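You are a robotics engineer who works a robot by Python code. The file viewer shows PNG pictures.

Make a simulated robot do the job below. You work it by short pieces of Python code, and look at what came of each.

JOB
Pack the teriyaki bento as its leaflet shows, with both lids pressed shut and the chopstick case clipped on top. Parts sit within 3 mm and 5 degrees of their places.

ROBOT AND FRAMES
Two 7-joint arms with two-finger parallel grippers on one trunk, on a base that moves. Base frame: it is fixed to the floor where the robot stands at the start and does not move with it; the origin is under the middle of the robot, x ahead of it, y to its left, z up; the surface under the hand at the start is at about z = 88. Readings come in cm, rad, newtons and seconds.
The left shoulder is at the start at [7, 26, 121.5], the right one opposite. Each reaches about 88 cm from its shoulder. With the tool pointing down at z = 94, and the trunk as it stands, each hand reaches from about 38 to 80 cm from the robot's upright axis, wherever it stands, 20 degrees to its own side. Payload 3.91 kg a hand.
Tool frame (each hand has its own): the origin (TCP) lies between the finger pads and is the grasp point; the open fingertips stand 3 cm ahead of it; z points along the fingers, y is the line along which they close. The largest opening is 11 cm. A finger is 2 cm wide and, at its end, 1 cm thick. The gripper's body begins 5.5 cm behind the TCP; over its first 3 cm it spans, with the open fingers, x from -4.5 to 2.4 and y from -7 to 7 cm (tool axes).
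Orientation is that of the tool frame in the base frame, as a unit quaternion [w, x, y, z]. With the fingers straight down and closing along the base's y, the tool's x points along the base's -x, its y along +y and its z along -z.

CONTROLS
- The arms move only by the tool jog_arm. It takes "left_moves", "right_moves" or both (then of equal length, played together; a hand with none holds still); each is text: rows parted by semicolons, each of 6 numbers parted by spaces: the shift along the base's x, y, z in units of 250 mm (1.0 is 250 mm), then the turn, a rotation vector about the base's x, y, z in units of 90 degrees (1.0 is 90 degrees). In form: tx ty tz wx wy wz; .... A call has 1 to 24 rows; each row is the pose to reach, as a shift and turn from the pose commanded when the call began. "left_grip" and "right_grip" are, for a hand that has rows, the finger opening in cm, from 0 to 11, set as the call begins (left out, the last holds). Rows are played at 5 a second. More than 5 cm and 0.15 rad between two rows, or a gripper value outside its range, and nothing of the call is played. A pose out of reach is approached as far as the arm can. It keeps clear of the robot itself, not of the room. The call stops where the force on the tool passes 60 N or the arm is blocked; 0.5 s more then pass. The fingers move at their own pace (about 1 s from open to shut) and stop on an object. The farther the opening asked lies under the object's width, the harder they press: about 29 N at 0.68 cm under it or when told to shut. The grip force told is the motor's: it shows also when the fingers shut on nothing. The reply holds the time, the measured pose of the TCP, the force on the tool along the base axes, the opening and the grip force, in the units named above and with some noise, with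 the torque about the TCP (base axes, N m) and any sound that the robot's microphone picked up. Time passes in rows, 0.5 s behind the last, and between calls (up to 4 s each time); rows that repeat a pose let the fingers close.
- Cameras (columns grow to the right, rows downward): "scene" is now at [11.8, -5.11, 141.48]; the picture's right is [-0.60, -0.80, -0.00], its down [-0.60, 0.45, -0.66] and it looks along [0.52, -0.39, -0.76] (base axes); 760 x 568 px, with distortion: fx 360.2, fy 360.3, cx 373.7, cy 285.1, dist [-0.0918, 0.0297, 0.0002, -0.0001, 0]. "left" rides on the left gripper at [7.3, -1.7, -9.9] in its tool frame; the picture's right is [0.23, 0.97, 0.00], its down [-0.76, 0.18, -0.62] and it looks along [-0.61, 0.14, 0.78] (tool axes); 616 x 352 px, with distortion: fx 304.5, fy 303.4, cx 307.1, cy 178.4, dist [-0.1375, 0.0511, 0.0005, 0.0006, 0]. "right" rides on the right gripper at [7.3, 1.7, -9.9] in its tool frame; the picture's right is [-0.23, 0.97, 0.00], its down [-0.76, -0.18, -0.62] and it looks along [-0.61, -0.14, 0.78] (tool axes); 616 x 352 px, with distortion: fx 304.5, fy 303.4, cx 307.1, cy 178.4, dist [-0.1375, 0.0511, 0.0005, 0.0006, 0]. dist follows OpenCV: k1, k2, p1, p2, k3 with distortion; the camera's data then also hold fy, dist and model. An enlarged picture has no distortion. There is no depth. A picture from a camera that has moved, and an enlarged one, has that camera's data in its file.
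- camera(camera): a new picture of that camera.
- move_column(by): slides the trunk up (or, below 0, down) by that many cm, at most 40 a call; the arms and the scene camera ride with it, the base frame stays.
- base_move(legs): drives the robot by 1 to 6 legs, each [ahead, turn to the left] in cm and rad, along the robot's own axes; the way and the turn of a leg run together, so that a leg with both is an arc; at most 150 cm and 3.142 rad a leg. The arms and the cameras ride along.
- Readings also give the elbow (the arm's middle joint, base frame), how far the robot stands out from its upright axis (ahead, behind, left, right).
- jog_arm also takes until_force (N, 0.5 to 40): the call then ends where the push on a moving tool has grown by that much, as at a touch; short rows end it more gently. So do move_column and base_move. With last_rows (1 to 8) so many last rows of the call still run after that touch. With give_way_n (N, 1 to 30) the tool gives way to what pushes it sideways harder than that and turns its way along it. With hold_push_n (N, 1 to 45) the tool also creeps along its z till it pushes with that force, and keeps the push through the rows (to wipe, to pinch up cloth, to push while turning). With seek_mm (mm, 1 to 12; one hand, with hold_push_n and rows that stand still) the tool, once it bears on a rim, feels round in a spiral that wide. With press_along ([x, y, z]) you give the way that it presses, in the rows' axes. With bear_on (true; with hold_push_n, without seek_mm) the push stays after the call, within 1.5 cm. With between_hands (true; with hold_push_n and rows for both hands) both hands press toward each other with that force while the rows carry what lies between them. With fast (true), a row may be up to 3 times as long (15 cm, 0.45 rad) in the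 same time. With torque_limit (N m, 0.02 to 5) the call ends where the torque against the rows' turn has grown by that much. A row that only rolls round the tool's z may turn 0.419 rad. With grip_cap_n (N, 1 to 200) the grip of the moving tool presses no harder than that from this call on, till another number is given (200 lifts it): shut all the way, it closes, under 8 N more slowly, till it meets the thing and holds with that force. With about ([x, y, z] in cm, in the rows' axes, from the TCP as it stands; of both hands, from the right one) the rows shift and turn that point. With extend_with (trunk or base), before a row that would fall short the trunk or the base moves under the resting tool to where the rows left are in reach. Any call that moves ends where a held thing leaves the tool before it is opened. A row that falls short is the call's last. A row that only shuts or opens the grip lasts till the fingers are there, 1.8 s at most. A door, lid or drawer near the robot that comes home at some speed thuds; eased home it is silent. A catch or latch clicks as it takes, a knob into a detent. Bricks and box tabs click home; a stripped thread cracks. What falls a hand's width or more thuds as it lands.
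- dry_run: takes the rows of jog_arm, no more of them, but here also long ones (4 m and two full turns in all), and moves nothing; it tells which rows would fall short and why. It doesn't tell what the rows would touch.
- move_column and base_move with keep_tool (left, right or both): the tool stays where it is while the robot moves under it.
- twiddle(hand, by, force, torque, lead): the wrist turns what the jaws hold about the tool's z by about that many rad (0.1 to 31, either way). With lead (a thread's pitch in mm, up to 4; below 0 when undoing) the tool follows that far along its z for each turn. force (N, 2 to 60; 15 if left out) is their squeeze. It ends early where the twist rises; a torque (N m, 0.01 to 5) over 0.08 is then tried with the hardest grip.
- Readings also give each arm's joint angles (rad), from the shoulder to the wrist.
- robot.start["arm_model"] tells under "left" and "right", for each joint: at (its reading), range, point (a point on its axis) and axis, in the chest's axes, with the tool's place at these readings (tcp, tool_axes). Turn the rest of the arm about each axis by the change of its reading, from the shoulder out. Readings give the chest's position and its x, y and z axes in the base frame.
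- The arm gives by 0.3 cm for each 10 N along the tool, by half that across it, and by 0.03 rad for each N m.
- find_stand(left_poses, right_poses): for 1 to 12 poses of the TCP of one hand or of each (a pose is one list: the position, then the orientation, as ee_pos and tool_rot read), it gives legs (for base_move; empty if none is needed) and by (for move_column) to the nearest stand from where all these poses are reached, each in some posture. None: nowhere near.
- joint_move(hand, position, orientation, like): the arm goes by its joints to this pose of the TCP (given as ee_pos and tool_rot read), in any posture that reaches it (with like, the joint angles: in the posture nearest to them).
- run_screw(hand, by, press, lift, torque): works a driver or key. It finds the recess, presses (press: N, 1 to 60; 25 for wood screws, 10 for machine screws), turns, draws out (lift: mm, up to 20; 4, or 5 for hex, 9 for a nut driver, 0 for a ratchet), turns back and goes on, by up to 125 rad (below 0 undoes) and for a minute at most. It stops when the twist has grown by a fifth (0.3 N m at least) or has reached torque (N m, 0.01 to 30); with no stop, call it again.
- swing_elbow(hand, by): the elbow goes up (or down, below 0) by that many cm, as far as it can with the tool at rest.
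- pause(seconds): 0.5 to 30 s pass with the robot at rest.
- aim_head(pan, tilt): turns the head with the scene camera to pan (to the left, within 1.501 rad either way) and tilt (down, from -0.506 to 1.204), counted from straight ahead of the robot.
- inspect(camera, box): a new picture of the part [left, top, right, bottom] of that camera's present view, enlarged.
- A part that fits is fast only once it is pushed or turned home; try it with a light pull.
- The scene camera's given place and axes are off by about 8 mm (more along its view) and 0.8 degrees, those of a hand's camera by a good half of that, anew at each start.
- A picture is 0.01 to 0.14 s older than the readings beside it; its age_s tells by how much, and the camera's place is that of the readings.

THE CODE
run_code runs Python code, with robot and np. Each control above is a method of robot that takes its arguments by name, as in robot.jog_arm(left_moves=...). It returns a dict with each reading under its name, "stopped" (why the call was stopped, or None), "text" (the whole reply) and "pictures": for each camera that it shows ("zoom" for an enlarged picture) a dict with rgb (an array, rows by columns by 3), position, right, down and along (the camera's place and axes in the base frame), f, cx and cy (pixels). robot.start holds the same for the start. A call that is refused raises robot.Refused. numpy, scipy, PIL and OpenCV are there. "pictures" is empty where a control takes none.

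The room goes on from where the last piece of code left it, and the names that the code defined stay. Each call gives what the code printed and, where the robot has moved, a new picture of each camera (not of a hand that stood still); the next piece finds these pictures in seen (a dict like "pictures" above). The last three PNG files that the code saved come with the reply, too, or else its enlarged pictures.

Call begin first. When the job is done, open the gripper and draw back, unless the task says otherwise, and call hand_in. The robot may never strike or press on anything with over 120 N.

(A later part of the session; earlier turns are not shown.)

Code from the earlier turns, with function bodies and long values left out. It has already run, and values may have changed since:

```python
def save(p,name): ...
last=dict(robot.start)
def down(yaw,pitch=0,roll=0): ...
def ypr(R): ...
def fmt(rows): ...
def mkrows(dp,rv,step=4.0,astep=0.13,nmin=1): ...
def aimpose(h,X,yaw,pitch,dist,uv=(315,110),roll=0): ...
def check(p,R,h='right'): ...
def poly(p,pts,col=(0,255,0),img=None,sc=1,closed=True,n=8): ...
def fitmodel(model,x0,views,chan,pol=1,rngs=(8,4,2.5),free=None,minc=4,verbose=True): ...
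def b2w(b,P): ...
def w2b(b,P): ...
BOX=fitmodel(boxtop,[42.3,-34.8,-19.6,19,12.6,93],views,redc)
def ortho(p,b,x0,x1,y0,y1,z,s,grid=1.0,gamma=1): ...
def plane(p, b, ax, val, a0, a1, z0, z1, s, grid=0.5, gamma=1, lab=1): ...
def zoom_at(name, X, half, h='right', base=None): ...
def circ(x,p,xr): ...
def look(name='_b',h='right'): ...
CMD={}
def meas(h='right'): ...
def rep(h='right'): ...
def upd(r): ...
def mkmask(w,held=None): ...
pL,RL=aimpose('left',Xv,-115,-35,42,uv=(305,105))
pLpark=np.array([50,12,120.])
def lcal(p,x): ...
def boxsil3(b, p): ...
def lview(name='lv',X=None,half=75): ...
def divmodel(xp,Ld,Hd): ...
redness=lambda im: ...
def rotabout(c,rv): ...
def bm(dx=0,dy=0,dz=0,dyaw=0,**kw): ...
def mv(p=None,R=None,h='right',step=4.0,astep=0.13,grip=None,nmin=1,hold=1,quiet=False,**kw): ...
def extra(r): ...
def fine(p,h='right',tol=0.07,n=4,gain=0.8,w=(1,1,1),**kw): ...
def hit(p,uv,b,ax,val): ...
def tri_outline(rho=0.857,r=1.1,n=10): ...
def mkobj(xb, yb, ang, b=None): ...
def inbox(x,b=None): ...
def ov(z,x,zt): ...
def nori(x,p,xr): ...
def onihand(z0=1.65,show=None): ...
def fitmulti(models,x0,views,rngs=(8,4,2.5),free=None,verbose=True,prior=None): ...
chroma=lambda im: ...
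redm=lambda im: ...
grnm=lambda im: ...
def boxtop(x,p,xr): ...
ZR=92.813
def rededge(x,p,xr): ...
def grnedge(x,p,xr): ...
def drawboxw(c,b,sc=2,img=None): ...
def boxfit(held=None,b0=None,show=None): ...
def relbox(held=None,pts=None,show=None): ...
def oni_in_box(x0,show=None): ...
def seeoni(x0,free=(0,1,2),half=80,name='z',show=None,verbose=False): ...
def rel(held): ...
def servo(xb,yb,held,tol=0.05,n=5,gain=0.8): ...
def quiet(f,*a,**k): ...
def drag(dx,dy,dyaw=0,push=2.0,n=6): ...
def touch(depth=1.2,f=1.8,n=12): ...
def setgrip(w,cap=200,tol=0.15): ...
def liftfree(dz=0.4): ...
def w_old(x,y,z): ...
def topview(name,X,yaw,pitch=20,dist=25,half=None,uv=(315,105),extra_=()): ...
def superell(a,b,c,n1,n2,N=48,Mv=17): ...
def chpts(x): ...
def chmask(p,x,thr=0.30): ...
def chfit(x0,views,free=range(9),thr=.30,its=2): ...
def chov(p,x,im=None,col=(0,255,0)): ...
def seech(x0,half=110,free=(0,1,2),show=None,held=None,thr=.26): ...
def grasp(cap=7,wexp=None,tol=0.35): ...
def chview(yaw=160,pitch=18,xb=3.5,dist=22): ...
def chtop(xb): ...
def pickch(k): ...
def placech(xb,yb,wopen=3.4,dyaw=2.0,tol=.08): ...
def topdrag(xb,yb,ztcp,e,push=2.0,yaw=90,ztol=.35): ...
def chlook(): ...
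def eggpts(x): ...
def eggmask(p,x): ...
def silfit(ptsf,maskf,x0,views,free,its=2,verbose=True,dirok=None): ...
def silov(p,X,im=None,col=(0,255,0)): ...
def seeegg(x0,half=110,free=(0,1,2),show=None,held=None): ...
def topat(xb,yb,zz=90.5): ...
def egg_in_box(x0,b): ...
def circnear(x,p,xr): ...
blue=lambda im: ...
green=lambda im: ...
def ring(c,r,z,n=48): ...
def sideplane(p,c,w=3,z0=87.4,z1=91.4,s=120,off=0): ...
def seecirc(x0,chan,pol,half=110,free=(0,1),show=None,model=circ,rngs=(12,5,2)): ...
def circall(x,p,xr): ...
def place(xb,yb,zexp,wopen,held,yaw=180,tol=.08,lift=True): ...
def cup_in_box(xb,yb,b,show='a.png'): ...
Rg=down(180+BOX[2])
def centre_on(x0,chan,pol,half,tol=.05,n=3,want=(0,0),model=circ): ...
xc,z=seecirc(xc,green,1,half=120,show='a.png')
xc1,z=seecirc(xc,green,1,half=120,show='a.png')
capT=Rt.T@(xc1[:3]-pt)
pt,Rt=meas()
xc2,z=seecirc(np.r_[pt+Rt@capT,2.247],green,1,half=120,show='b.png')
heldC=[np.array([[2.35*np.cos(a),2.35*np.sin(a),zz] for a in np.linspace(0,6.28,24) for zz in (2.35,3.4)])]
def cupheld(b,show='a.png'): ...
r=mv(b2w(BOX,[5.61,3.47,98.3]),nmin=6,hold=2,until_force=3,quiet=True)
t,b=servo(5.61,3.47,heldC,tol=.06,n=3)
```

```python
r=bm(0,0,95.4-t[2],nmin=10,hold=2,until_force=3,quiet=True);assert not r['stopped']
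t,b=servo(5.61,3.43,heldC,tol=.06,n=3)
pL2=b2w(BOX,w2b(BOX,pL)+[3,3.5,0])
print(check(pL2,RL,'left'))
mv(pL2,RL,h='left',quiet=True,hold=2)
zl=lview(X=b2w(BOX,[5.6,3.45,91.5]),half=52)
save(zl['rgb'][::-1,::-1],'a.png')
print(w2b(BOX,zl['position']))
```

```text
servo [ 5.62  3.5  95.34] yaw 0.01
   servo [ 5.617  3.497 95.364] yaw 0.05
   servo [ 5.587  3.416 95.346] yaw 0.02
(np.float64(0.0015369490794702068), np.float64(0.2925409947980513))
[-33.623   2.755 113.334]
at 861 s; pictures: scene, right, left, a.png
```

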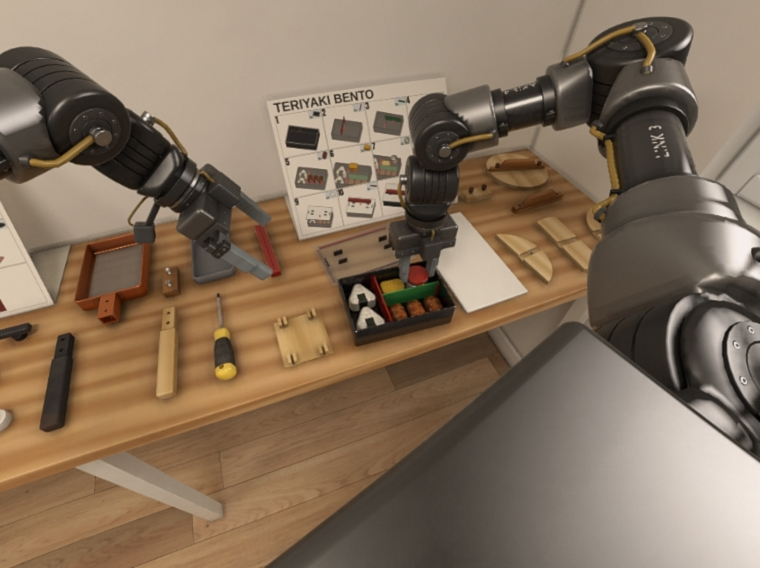

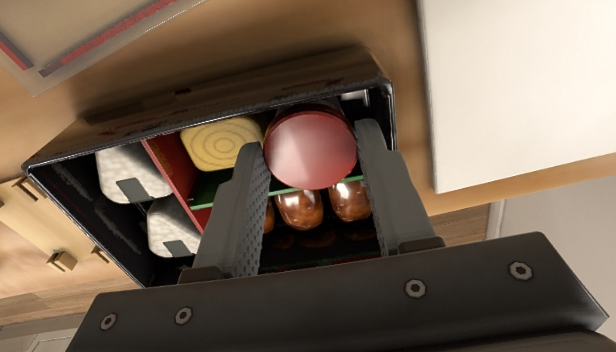

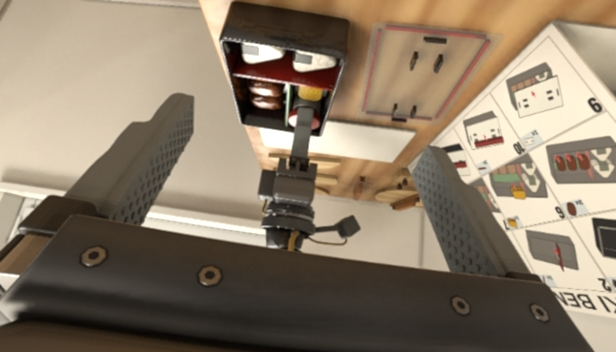

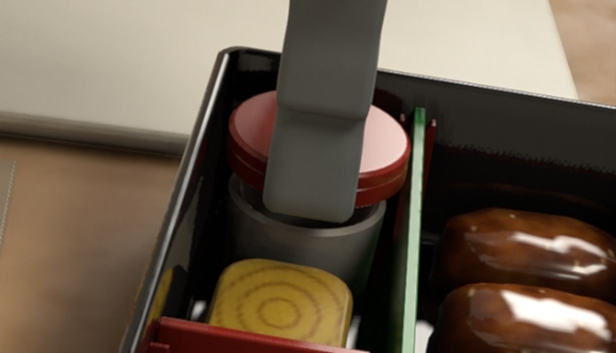

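```python
im=plane(zl,BOX,0,5.6,0.5,6.5,88.5,94.5,150,grid=0.5,gamma=.6)
save(im,'a.png')
```

```text
at 861 s; pictures: a.png
```

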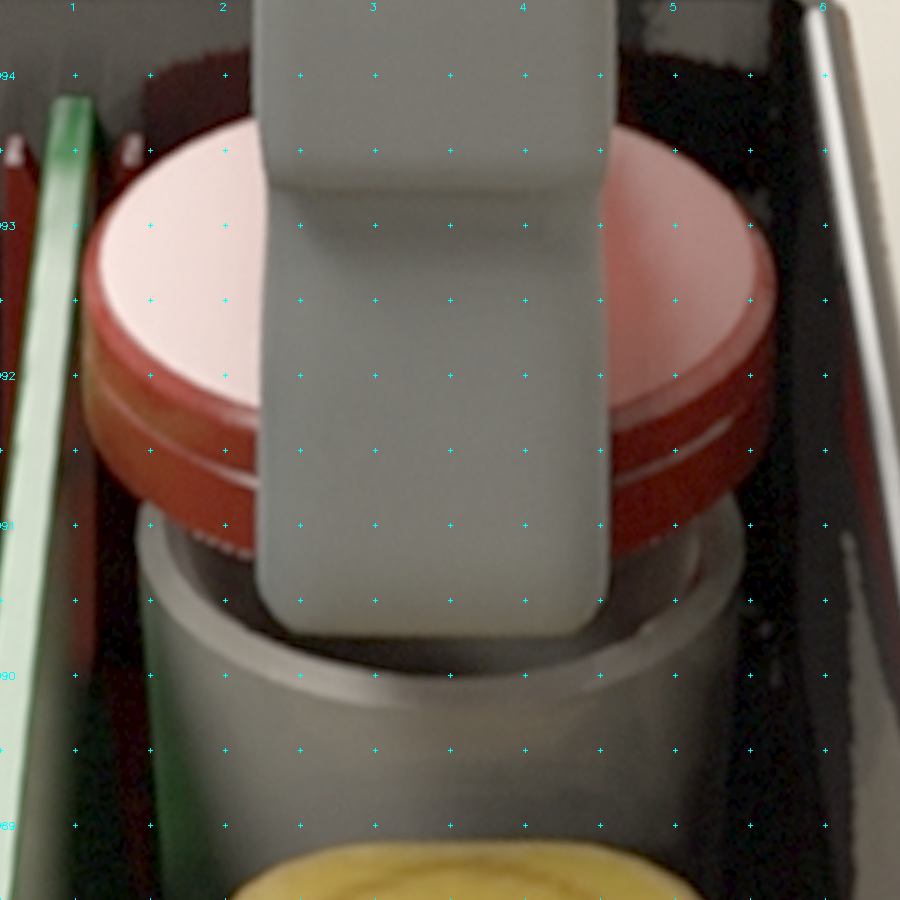

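```python
t,b=servo(5.61,3.50,heldC,tol=.04,n=4)
r=bm(0,0,94.7-t[2],nmin=8,hold=2,until_force=2.5,quiet=True);print(r['stopped'])
t,b=servo(5.61,3.50,heldC,tol=.04,n=4)
s=touch(1.1,2.0,16)
t=rel(heldC)[0];print('down at',t)
zl=lview(X=b2w(BOX,[5.6,3.45,91.5]),half=52)
save(plane(zl,BOX,0,5.6,0.5,6.5,88.5,94.5,150,grid=0.5,gamma=.6),'a.png')
```

```text
servo [ 5.569  3.379 95.403] yaw 0.06
   servo [ 5.698  3.436 95.299] yaw 0.09
   servo [ 5.592  3.475 95.389] yaw 0.08
None
   servo [ 5.629  3.503 94.628] yaw 0.12
  >> ['stopped in row 12 (right hand): the force on the tool changed by as much as was asked']
t 868 p [ 44.068 -40.626  94.033] box [ 5.499  3.538 94.033] ypr [160.199  -0.214   0.062] e [0.048 0.047 0.   ] F [0.2, 0.5, 0.2] T [-0.03, -0.01, -0.02] w 4.44 gf 8.2
down at [ 5.574  3.539 93.964]
at 868 s; pictures: scene, right, a.png
```

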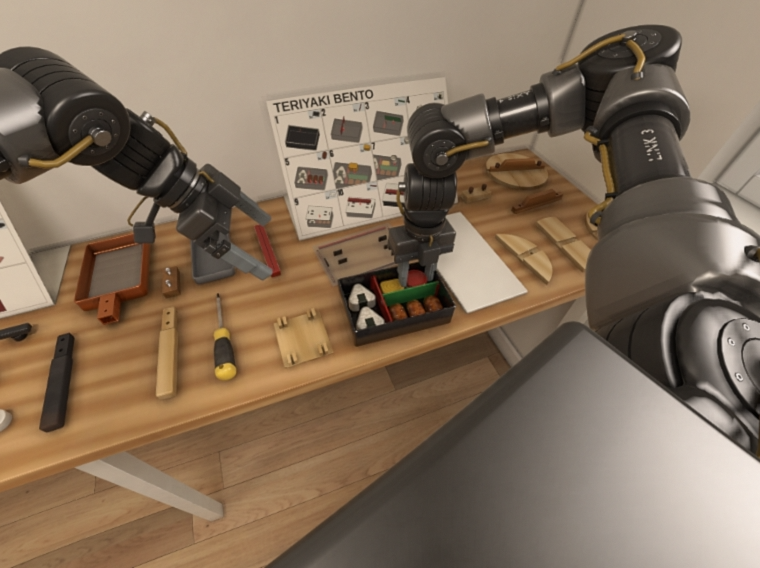

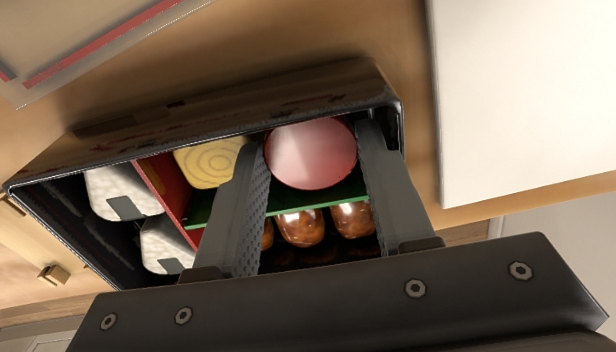

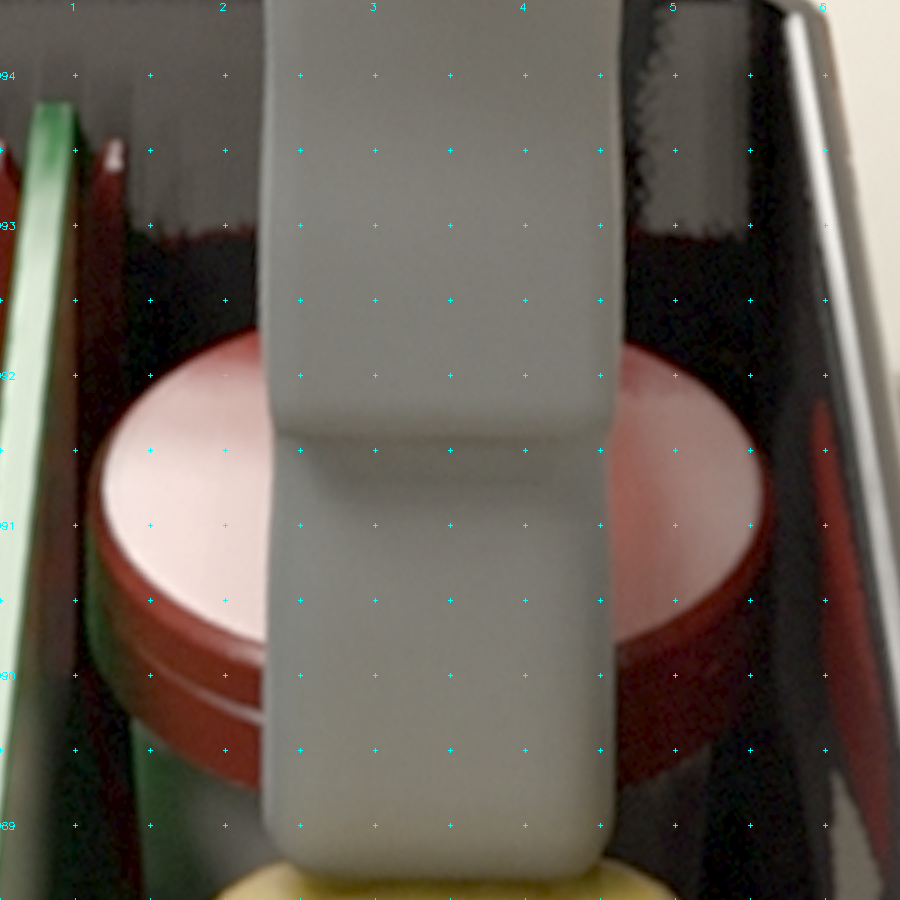

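```python
setgrip(4.85);liftfree()
bm(0,0,5.5,nmin=8,quiet=True)
setgrip(7)
b=topat(5.7,3.5)
def cap_in_box(xb,yb,b,zc=91.35,show='a.png',free=(0,1)):
    x0=np.r_[b2w(b,[xb,yb,zc+b[5]-ZR]),2.247]
    x,z=seecirc(x0,lambda im:im[...,0],-1,half=80,model=circ,rngs=(10,5,2),show=show,free=free);e=w2b(b,x[:3])-[0,0,b[5]-ZR];print('  cap in box',e);return e,z
e,z=cap_in_box(5.6,3.45,b)
```

```text
>> ['heard: snap']
  grip 4.84 gf 0.1 F [0.0, -0.14, 0.1]
  lift test F [-0.36, -0.04, -0.17]
  grip 7.05 gf 0.1 F [-0.03, 0.26, -0.11]
  fit [ 42.653 -34.25  -20.082  19.365  12.757  92.756] n 340 med 0.247
[ 43.923 -40.643  91.293   2.247] n 55 med 0.465
  centre in tool [-1.597  0.381  9.164]
  cap in box [ 5.568  3.388 91.35 ]
at 878 s; pictures: scene, right, a.png
```

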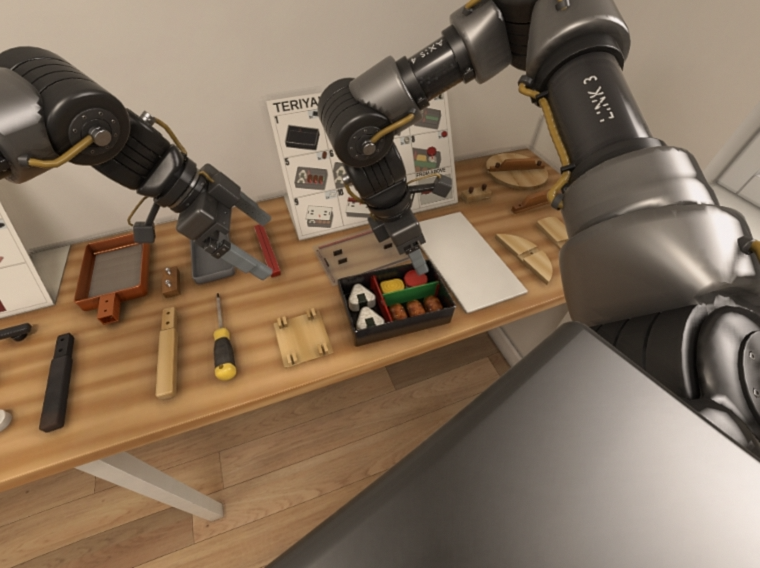

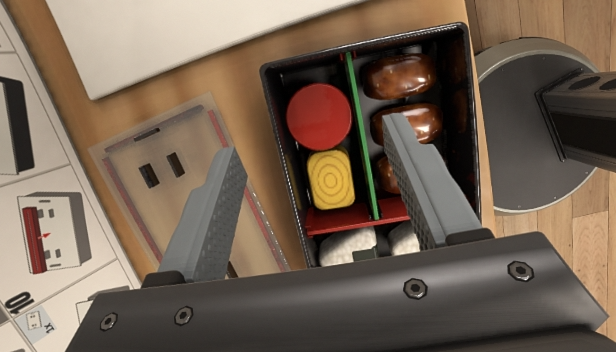

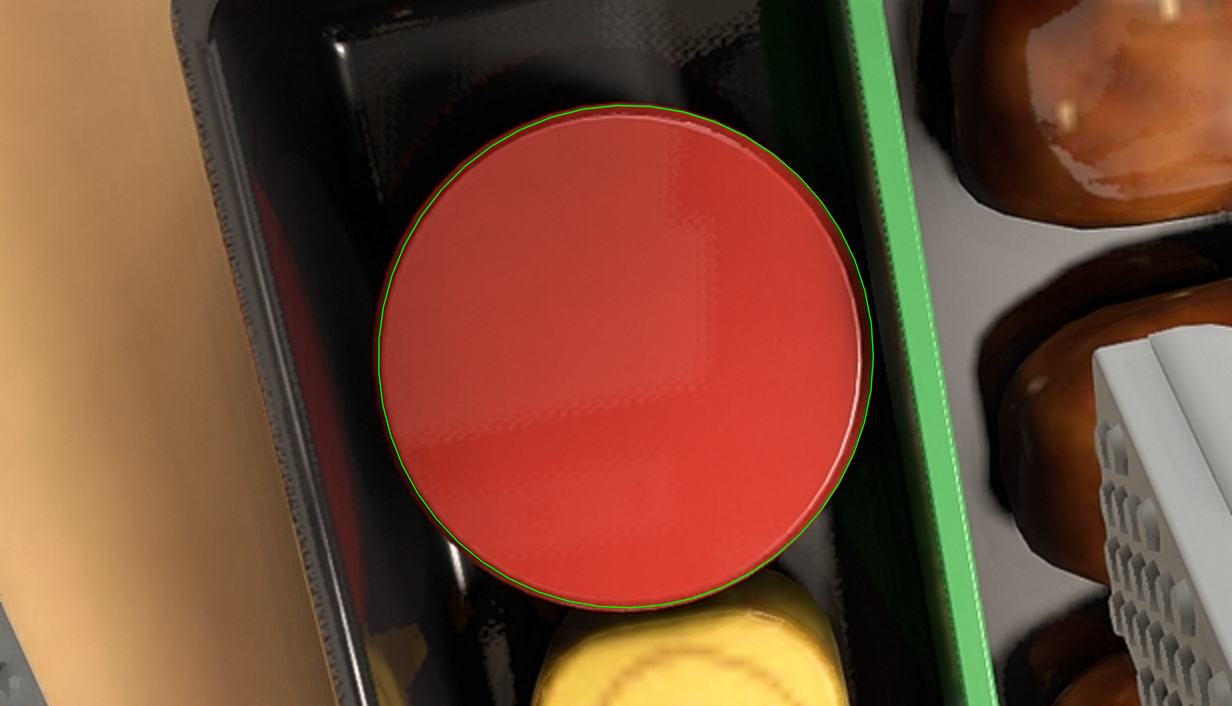

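```python
setgrip(0)
topdrag(5.57,3.44,94.65,[0.69,0.08,0],push=2.0)
setgrip(7)
b=topat(6.2,3.5)
e,z=cap_in_box(6.25,3.5,b)
```

```text
grip 0.0 gf 19.3 F [-0.06, -0.05, -0.24]
  touch at [ 5.538  3.415 94.753]
  moved [ 0.565  0.074 -0.023] [0.01, 0.0, 2.3]
  grip 6.97 gf 0.0 F [0.04, -0.2, 0.11]
  fit [ 42.761 -34.21  -19.991  19.365  12.757  92.86 ] n 335 med 0.242
[ 43.913 -41.238  91.397   2.247] n 52 med 0.379
  centre in tool [-1.624  0.2    9.286]
  cap in box [ 6.21   3.485 91.35 ]
at 896 s; pictures: scene, right, a.png
```

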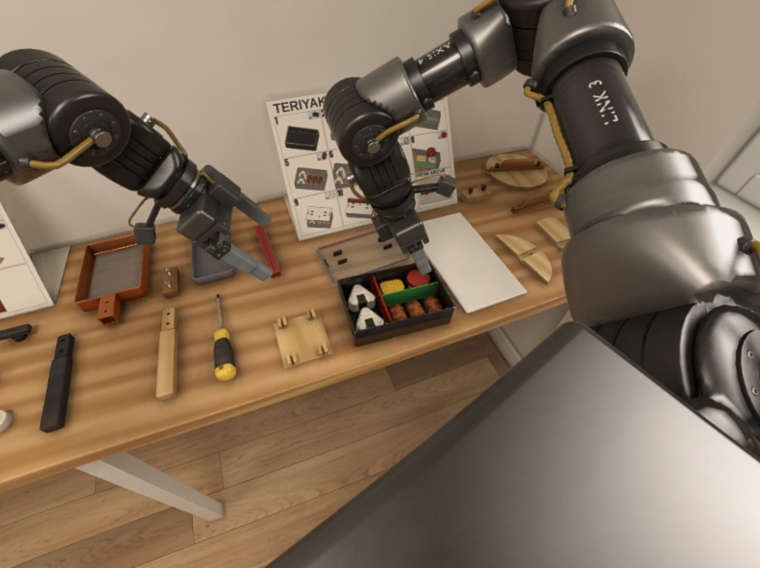

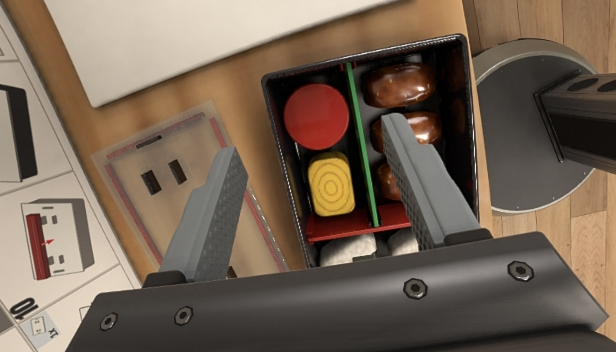

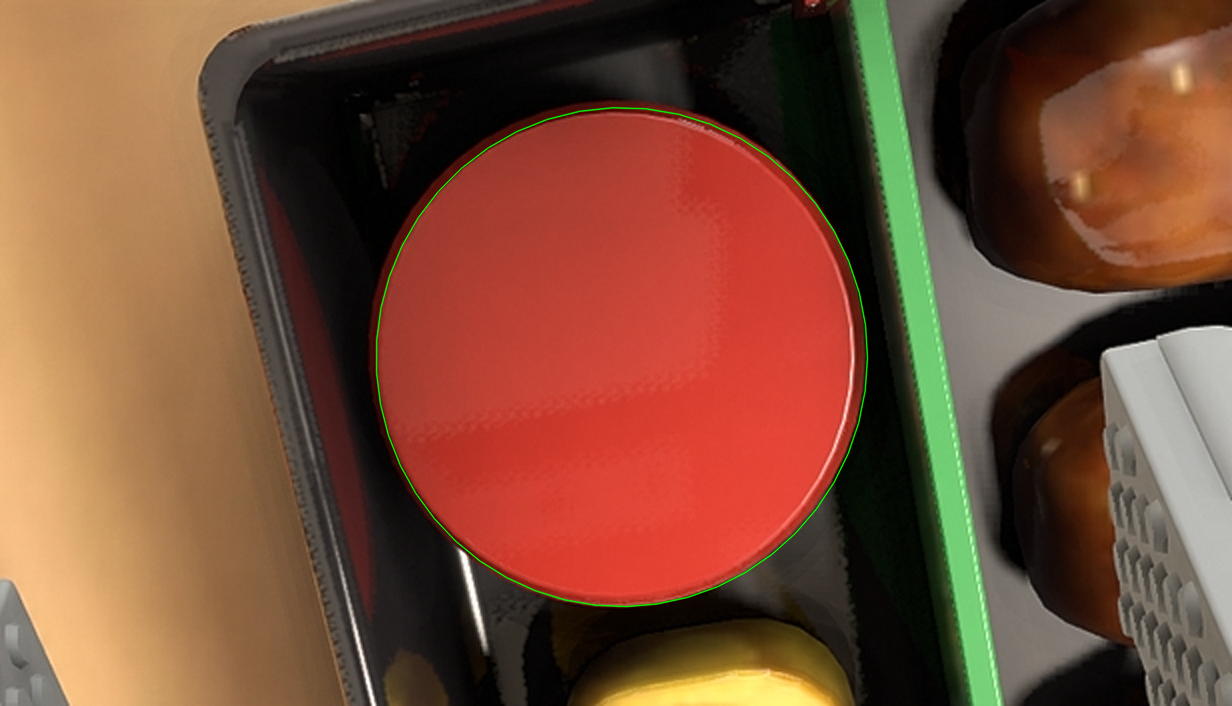

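```python
setgrip(0)
mv(b2w(BOX,[6.23,3.5,98]),down(90+BOX[2]),quiet=True)
r=mv(b2w(BOX,[6.23,3.5,95.5]),nmin=8,hold=2,until_force=4,quiet=True);assert not r['stopped']
servo(6.23,3.5,[],tol=.08,n=3)
s=touch(1.4,2.0,14);assert s
print('touch',rel([])[0])
def push(f,n=10,held=[]):
    r=upd(robot.jog_arm(right_moves=fmt([np.zeros(6)]*n),hold_push_n=f));extra(r)
    t=rel(held)[0] if held is not None else None
    print(' push',f,'F',last.get('right_mean force',last['right_contact_force']),'pos',last['right_ee_pos'] if 'right_ee_pos' in last else None,'rel',t)
    return r
for f in (4,8,14,20):
    r=push(f)
print(r['text'])
```

```text
grip 0.02 gf 22.6 F [0.21, -0.05, 0.03]
   servo [ 6.339  3.662 95.472] yaw -0.11
   servo [ 6.48   3.403 95.547] yaw -0.08
   servo [ 6.296  3.485 95.59 ] yaw -0.14
  >> ['stopped in row 10 (right hand): the force on the tool changed by as much as was asked']
t 906 p [ 43.813 -41.036  94.751] box [ 5.971  3.439 94.751] ypr [70.208 -0.432  0.106] e [-0.018 -0.023  0.   ] F [-0.6, -0.5, 0.3] T [0.04, -0.03, -0.02] w 0.02 gf 22.8
touch [ 5.993  3.498 94.749]
 push 4 F [-0.35, -0.19, 3.5] pos [43.88, -40.95, 94.67] rel [ 5.975  3.507 94.751]
 push 8 F [-0.24, -0.39, 7.38] pos [43.89, -40.92, 94.66] rel [ 5.9    3.508 94.737]
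 push 14 F [0.12, -0.74, 13.22] pos [43.83, -40.91, 94.75] rel [ 5.882  3.48  94.691]
 push 20 F [0.02, -0.99, 19.08] pos [43.86, -40.91, 94.73] rel [ 5.819  3.45  94.694]
t: 914.8
left_ee_pos: [53.47, -14.59, 109.62]
left_tool_rot: [0.163, 0.805, 0.511, -0.253]
left_contact_force: [0.1, -0.1, -0.4]
left_mean force: [0.0, 0.02, 0.16]
left_torque: [0.01, 0.03, 0.0]
left_grip_width: 11.01
left_grasp_force: 0.1
left_joint angles: [1.799, -0.115, -1.761, 1.101, -0.935, 0.688, 1.038]
left_elbow: [43.53, 18.47, 132.61]
right_ee_pos: [43.86, -40.91, 94.73]
right_tool_rot: [0.004, -0.575, 0.818, -0.001]
right_contact_force: [0.2, -1.2, 19.7]
right_mean force: [0.02, -0.99, 19.08]
right_torque: [-0.12, 0.04, 0.01]
right_grip_width: 0.02
right_grasp_force: 22.4
right_joint angles: [1.908, 1.004, -2.22, 2.014, -1.162, 0.009, 1.3]
right_elbow: [28.7, -56.8, 130.16]
right joints allow a turn about the tool's z of: [1.745, -4.189]
trunk travel left (down, up): [-75.7, 18.3]
robot x, y, heading: [-0.29, 0.08, -0.003]
stands out: [63.2, 28.4, 32.4, 64.6]
chest position: [-0.11, 0.11, 124.66]
chest axes: [[1.0, 0.0, 0.0013], [0.0, 1.0, -0.0011], [-0.0013, 0.0011, 1.0]]
head pan, tilt: [-0.642, 0.857]
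at 915 s; pictures: scene, right, 2161_zoom.png, 2162_zoom.png, 2163_zoom.png
```

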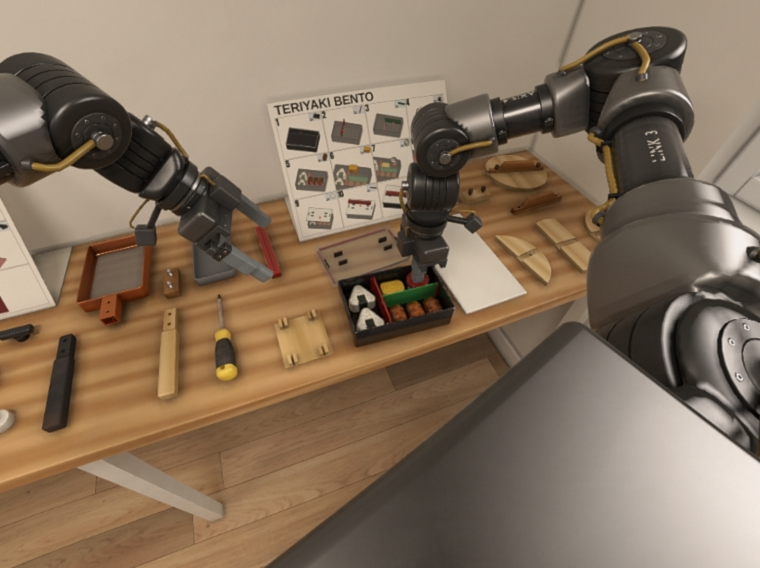

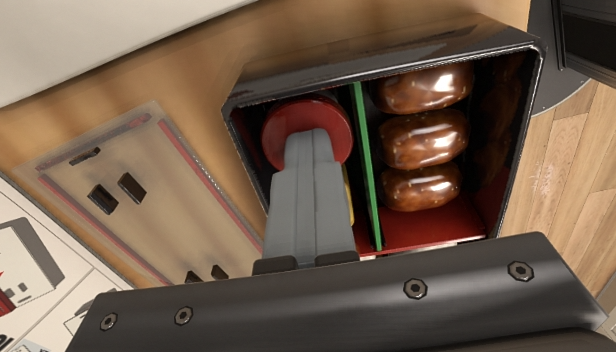

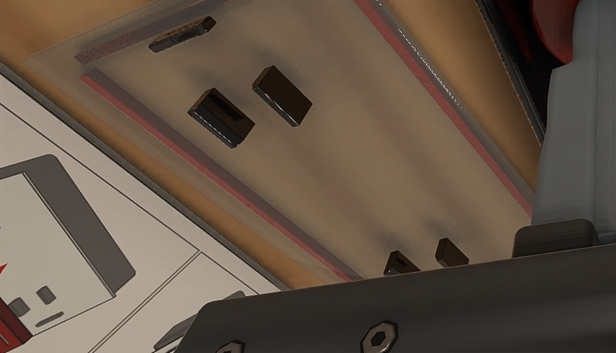

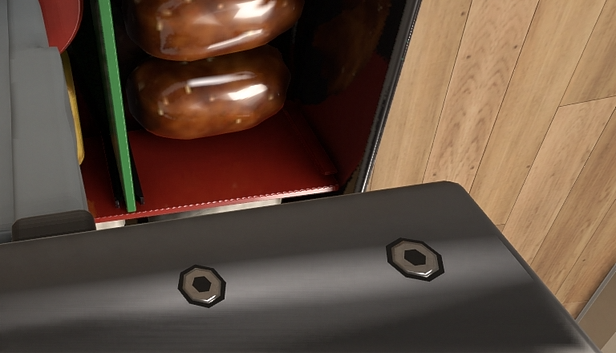

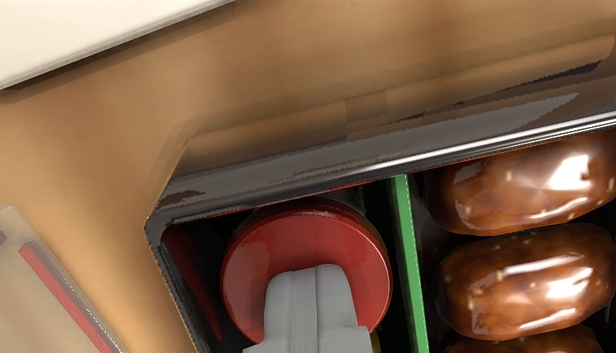

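```python
def release_push(dz=1.5):
    rows=mkrows(np.array([0,0,dz]),np.zeros(3),nmin=8);rows+=[rows[-1]]*2
    r=upd(robot.jog_arm(right_moves=fmt(rows)));extra(r)
    pt,Rt=meas();CMD['right']=[pt,CMD['right'][1]];rep()
release_push()
mv(CMD['right'][0]*[1,1,0]+[0,0,99.2],nmin=3,quiet=True)
setgrip(7)
b=topat(6.2,3.5)
e,z=cap_in_box(6.25,3.5,b)
setgrip(0)
topdrag(e[0],e[1],94.72,[5.62-e[0]-0.03,3.47-e[1],0],push=2.0)
setgrip(7)
b=topat(5.7,3.5)
e,z=cap_in_box(5.65,3.5,b)
```

```text
t 917 p [ 43.843 -41.065  95.274] box [ 5.987  3.477 95.274] ypr [70.157 -0.475 -0.039] e [0. 0. 0.] F [-0.08, -0.06, 0.28] T [-0.04, -0.01, 0.01] w 0.02 gf 22.4
  grip 6.97 gf 0.0 F [-0.11, -0.05, -0.11]
  fit [ 42.639 -34.244 -20.011  19.365  12.757  92.775] n 336 med 0.246
[ 43.798 -41.203  91.312   2.247] n 54 med 0.372
  centre in tool [-1.449  0.276  9.244]
  cap in box [ 6.142  3.47  91.35 ]
  grip 0.0 gf 22.4 F [0.06, -0.15, 0.01]
  touch at [ 5.895  3.495 94.756]
  moved [-0.578 -0.068 -0.02 ] [-0.56, -0.4, 2.34]
  grip 6.99 gf 0.0 F [-0.18, -0.17, 0.04]
  fit [ 42.596 -34.262 -20.     19.365  12.757  92.819] n 341 med 0.25
[ 43.921 -40.709  91.356   2.247] n 53 med 0.373
  centre in tool [-1.551  0.185  9.281]
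  cap in box [ 5.605  3.45  91.35 ]
at 940 s; pictures: scene, right, a.png
```

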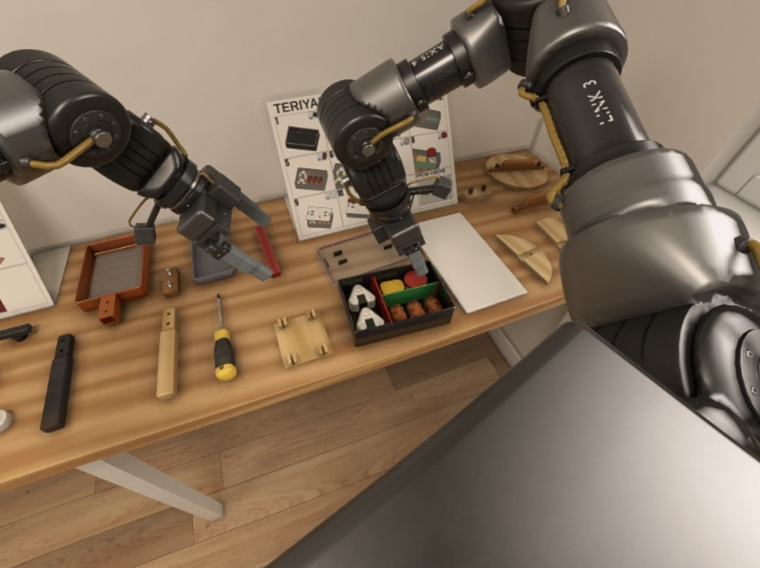

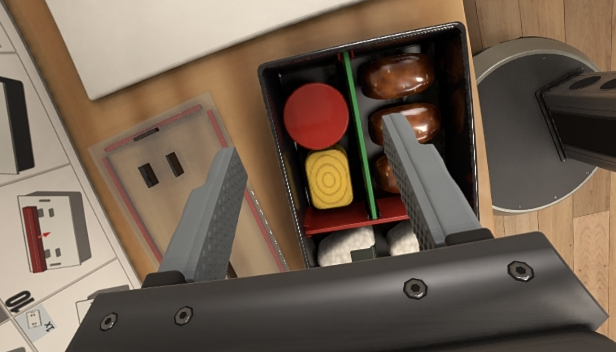

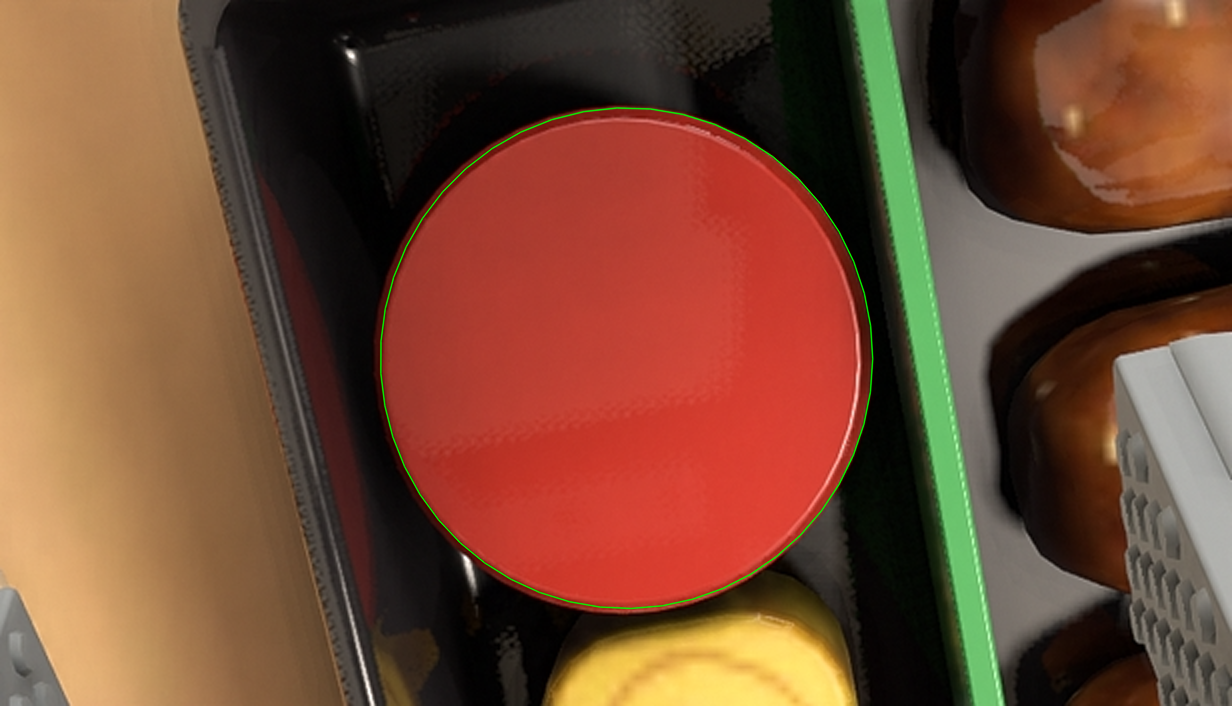

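```python
setgrip(4.95)
mv(b2w(BOX,[5.6,3.53,100.3]),Rg,step=3,astep=.11,hold=2,quiet=True)
r=mv(b2w(BOX,[5.6,3.53,96.8]),nmin=6,hold=2,until_force=3,quiet=True);assert not r['stopped']
t,b=servo(5.6,3.53,[],tol=.06,n=4)
r=bm(0,0,95.2-t[2],nmin=10,hold=2,until_force=2.5,quiet=True);assert not r['stopped']
t,b=servo(5.6,3.53,[],tol=.06,n=4)
r=bm(0,0,94.05-t[2],nmin=12,hold=2,until_force=2.5);assert not r['stopped']
print(rel([])[0])
zl=lview(X=b2w(BOX,[5.6,3.45,91.5]),half=52)
save(plane(zl,BOX,0,5.6,0.5,6.5,88.5,94.5,150,grid=0.5,gamma=.6),'a.png')
```

```text
grip 4.9 gf 0.1 F [-0.05, 0.02, -0.04]
   servo [ 5.504  3.475 96.74 ] yaw 0.08
   servo [ 5.65   3.494 96.711] yaw 0.05
   servo [ 5.641  3.655 95.238] yaw 0.0
   servo [ 5.591  3.398 95.19 ] yaw 0.08
   servo [ 5.639  3.536 95.162] yaw -0.01
t 955 p [ 43.985 -40.826  94.055] box [ 5.714  3.529 94.055] ypr [160.086  -0.199  -0.296] e [-0.07  -0.042 -0.122] F [-0.25, -0.18, 0.23] T [-0.03, -0.01, 0.02] w 4.9 gf 0.1
[ 5.711  3.542 94.038]
at 955 s; pictures: scene, right, a.png
```

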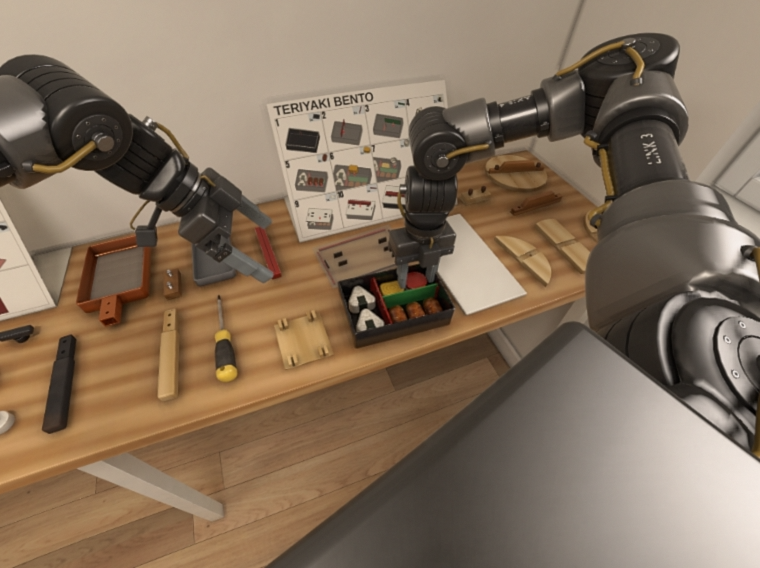

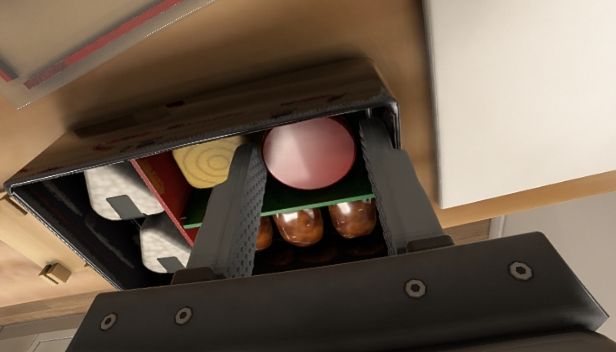

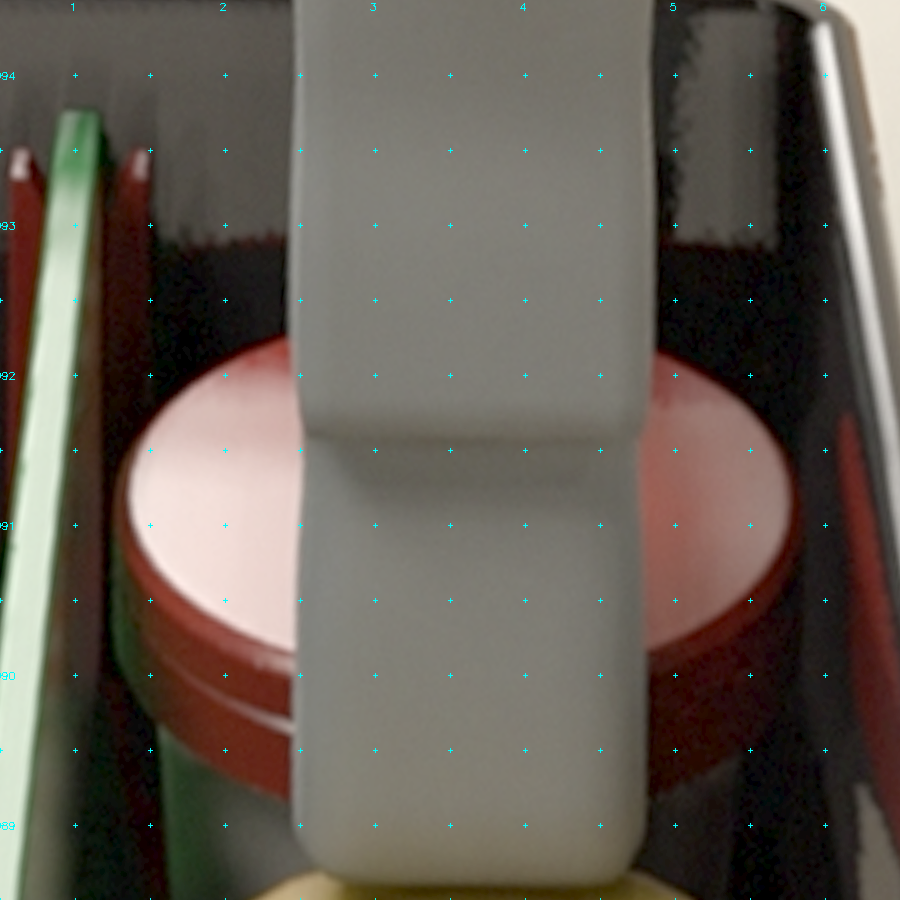

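```python
grasp(8,4.45)
r=bm(-0.08,0,1.3,nmin=12,hold=4,until_force=3)
print(rel(heldC)[0])
zl=lview(X=b2w(BOX,[5.6,3.45,91.5]),half=52)
save(plane(zl,BOX,0,5.6,0.5,6.5,88.5,94.5,150,grid=0.5,gamma=.6),'a.png')
```

```text
t 959 p [ 44.017 -40.864  94.027] box [ 5.739  3.572 94.027] ypr [160.09   -0.219  -0.304] e [-0.038 -0.08  -0.149] F [0.25, 0.09, 0.76] T [0.02, -0.03, 0.01] w 4.43 gf 8.3
t 962 p [ 44.083 -40.616  95.415] box [ 5.484  3.549 95.415] ypr [160.118  -0.152  -0.333] e [ 0.     0.092 -0.062] F [0.01, 0.17, -0.02] T [-0.01, 0.0, 0.0] w 4.43 gf 8.6
[ 5.579  3.562 95.318]
at 962 s; pictures: scene, right, a.png
```

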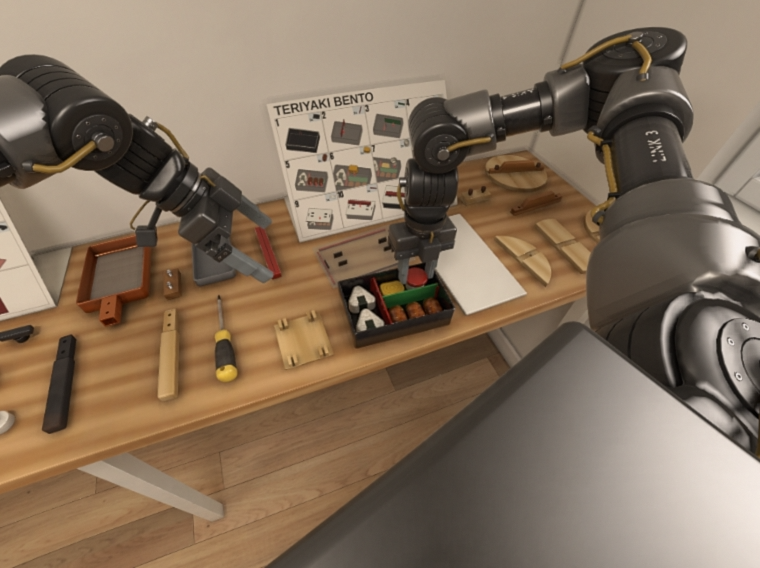

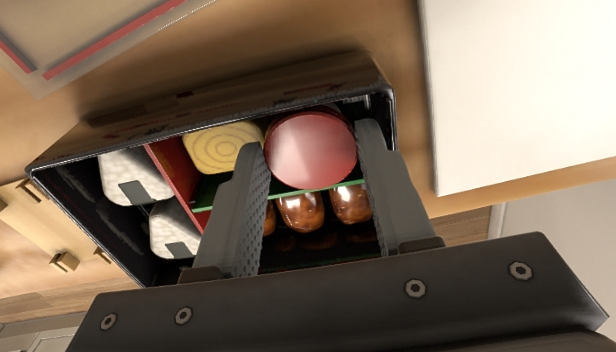

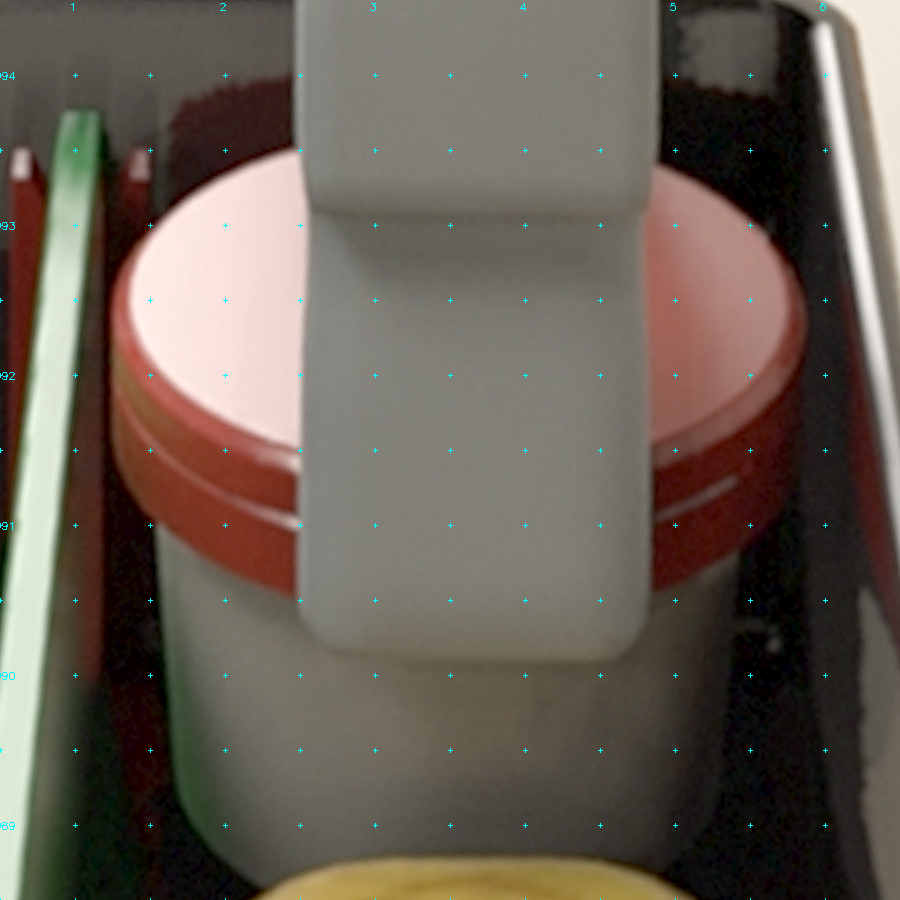

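```python
r=bm(0.03,0,-0.8,nmin=8,hold=2,until_force=2.5,quiet=True);assert not r['stopped']
t,b=servo(5.63,3.56,heldC,tol=.07,n=3)
s=touch(1.0,2.0,14);assert s
print(rel(heldC)[0])
setgrip(4.85);liftfree()
bm(0,0,5.5,nmin=8,quiet=True)
setgrip(7)
b=topat(5.7,3.5)
e,z=cap_in_box(5.65,3.5,b)
setgrip(0)
topdrag(e[0]+.1,e[1],94.74,[6.26-e[0]+0.04,3.49-e[1],0],push=2.0)
setgrip(7)
b=topat(6.2,3.5)
e,z=cap_in_box(6.25,3.5,b)
```

```text
servo [ 5.616  3.587 94.517] yaw 0.19
  >> ['stopped in row 10 (right hand): the force on the tool changed by as much as was asked']
t 967 p [ 44.043 -40.726  94.039] box [ 5.6    3.55  94.039] ypr [160.148  -0.152  -0.317] e [-0.028  0.011  0.   ] F [0.1, 0.4, 0.9] T [0.0, -0.03, -0.03] w 4.43 gf 8.6
[ 5.612  3.554 94.016]
  grip 4.83 gf 0.0 F [0.15, 0.1, 0.07]
  lift test F [-0.02, -0.09, -0.02]
  grip 7.06 gf 0.0 F [0.04, -0.22, 0.11]
  fit [ 42.621 -34.185 -20.016  19.365  12.757  92.828] n 341 med 0.245
[ 43.925 -40.628  91.365   2.247] n 56 med 0.362
  centre in tool [-1.513  0.214  9.295]
  cap in box [ 5.607  3.43  91.35 ]
  grip 0.04 gf 22.3 F [0.1, 0.1, -0.13]
  touch at [ 5.553  3.513 94.749]
  moved [ 0.642  0.002 -0.01 ] [-0.05, -0.05, 1.78]
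  grip 7.01 gf 0.0 F [0.3, -0.15, -0.06]
  fit [ 42.681 -34.188 -19.979  19.365  12.757  92.83 ] n 334 med 0.244
[ 43.824 -41.19   91.367   2.247] n 56 med 0.383
  centre in tool [-1.412  0.259  9.286]
  cap in box [ 6.191  3.467 91.35 ]
at 995 s; pictures: scene, right, a.png
```

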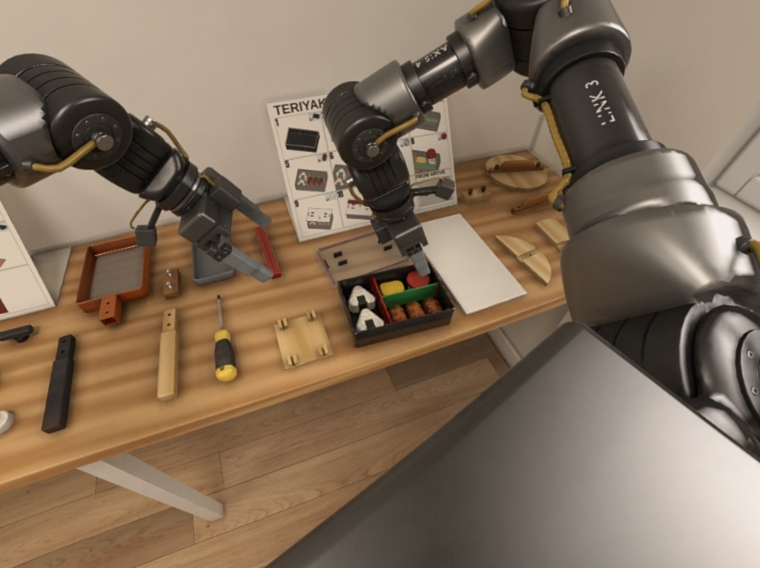

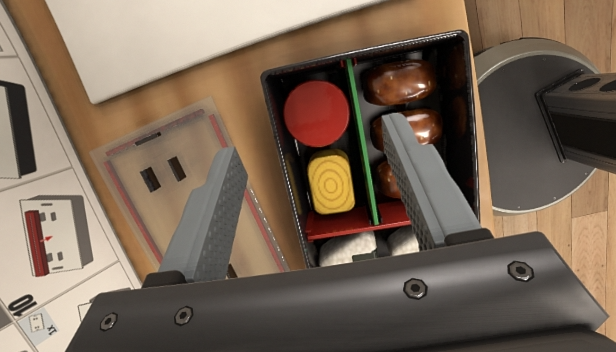

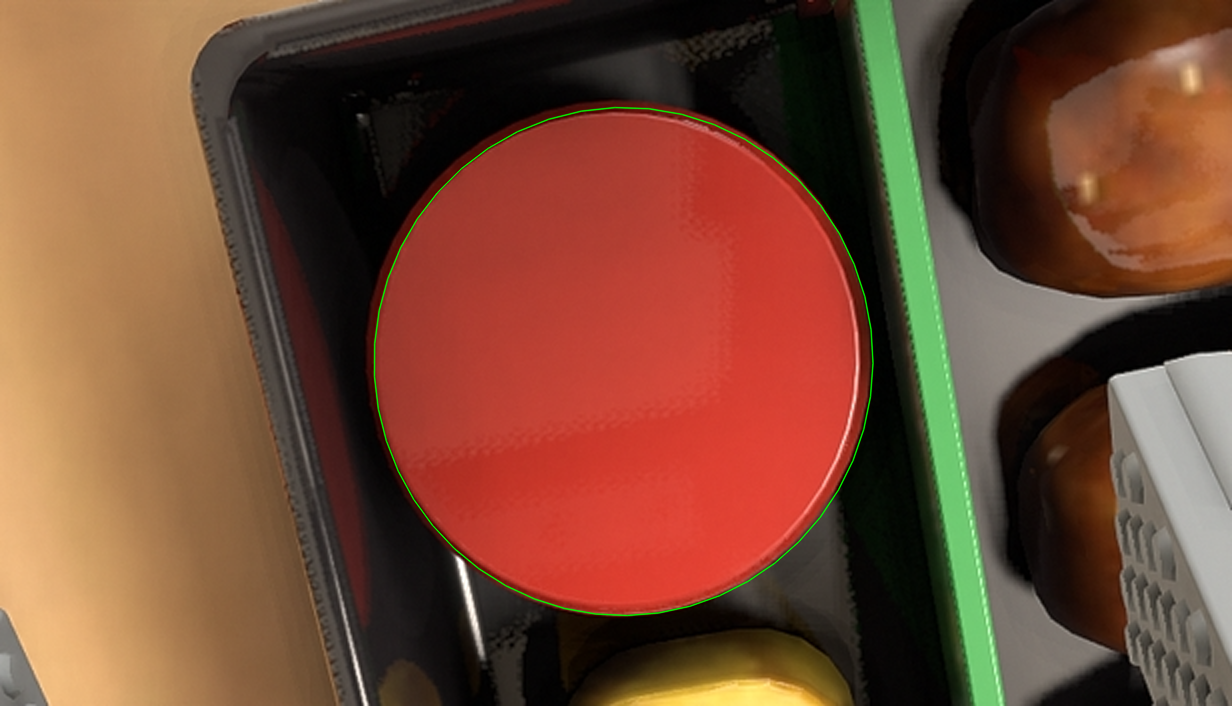

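```python
mv(pLpark,h='left',quiet=True)
setgrip(11)
mv(CMD['right'][0]+[0,0,3],quiet=True)
p,R=aimpose('right',b2w(BOX,[0,0,90.5]),180+BOX[2],24,26,(315,120));print(check(p,R))
mv(p,R,hold=2,quiet=True)
b,_=boxfit()
c=look('all');z=zoom_at('allz',b2w(b,[0,0,90.5]),170)
im=ortho(z,b,-10.5,10.5,-7,7,90.6,60,grid=1)
save(im,'a.png')
```

```text
  grip 10.98 gf 0.1 F [-0.14, -0.26, 0.01]
(np.float64(0.6440271036886067), np.float64(4.440892098500626e-16))
  >> ['right hand out of reach, approached as far as the arm can: row 13 (row 13: joint 3, 4 at its end (1 is at the shoulder); short by 0.6 cm and 0.122 rad)']
  CMD reset
  fit [ 42.736 -34.132 -20.036  19.365  12.757  92.903] n 458 med 0.24
at 1003 s; pictures: scene, right, left, a.png
```

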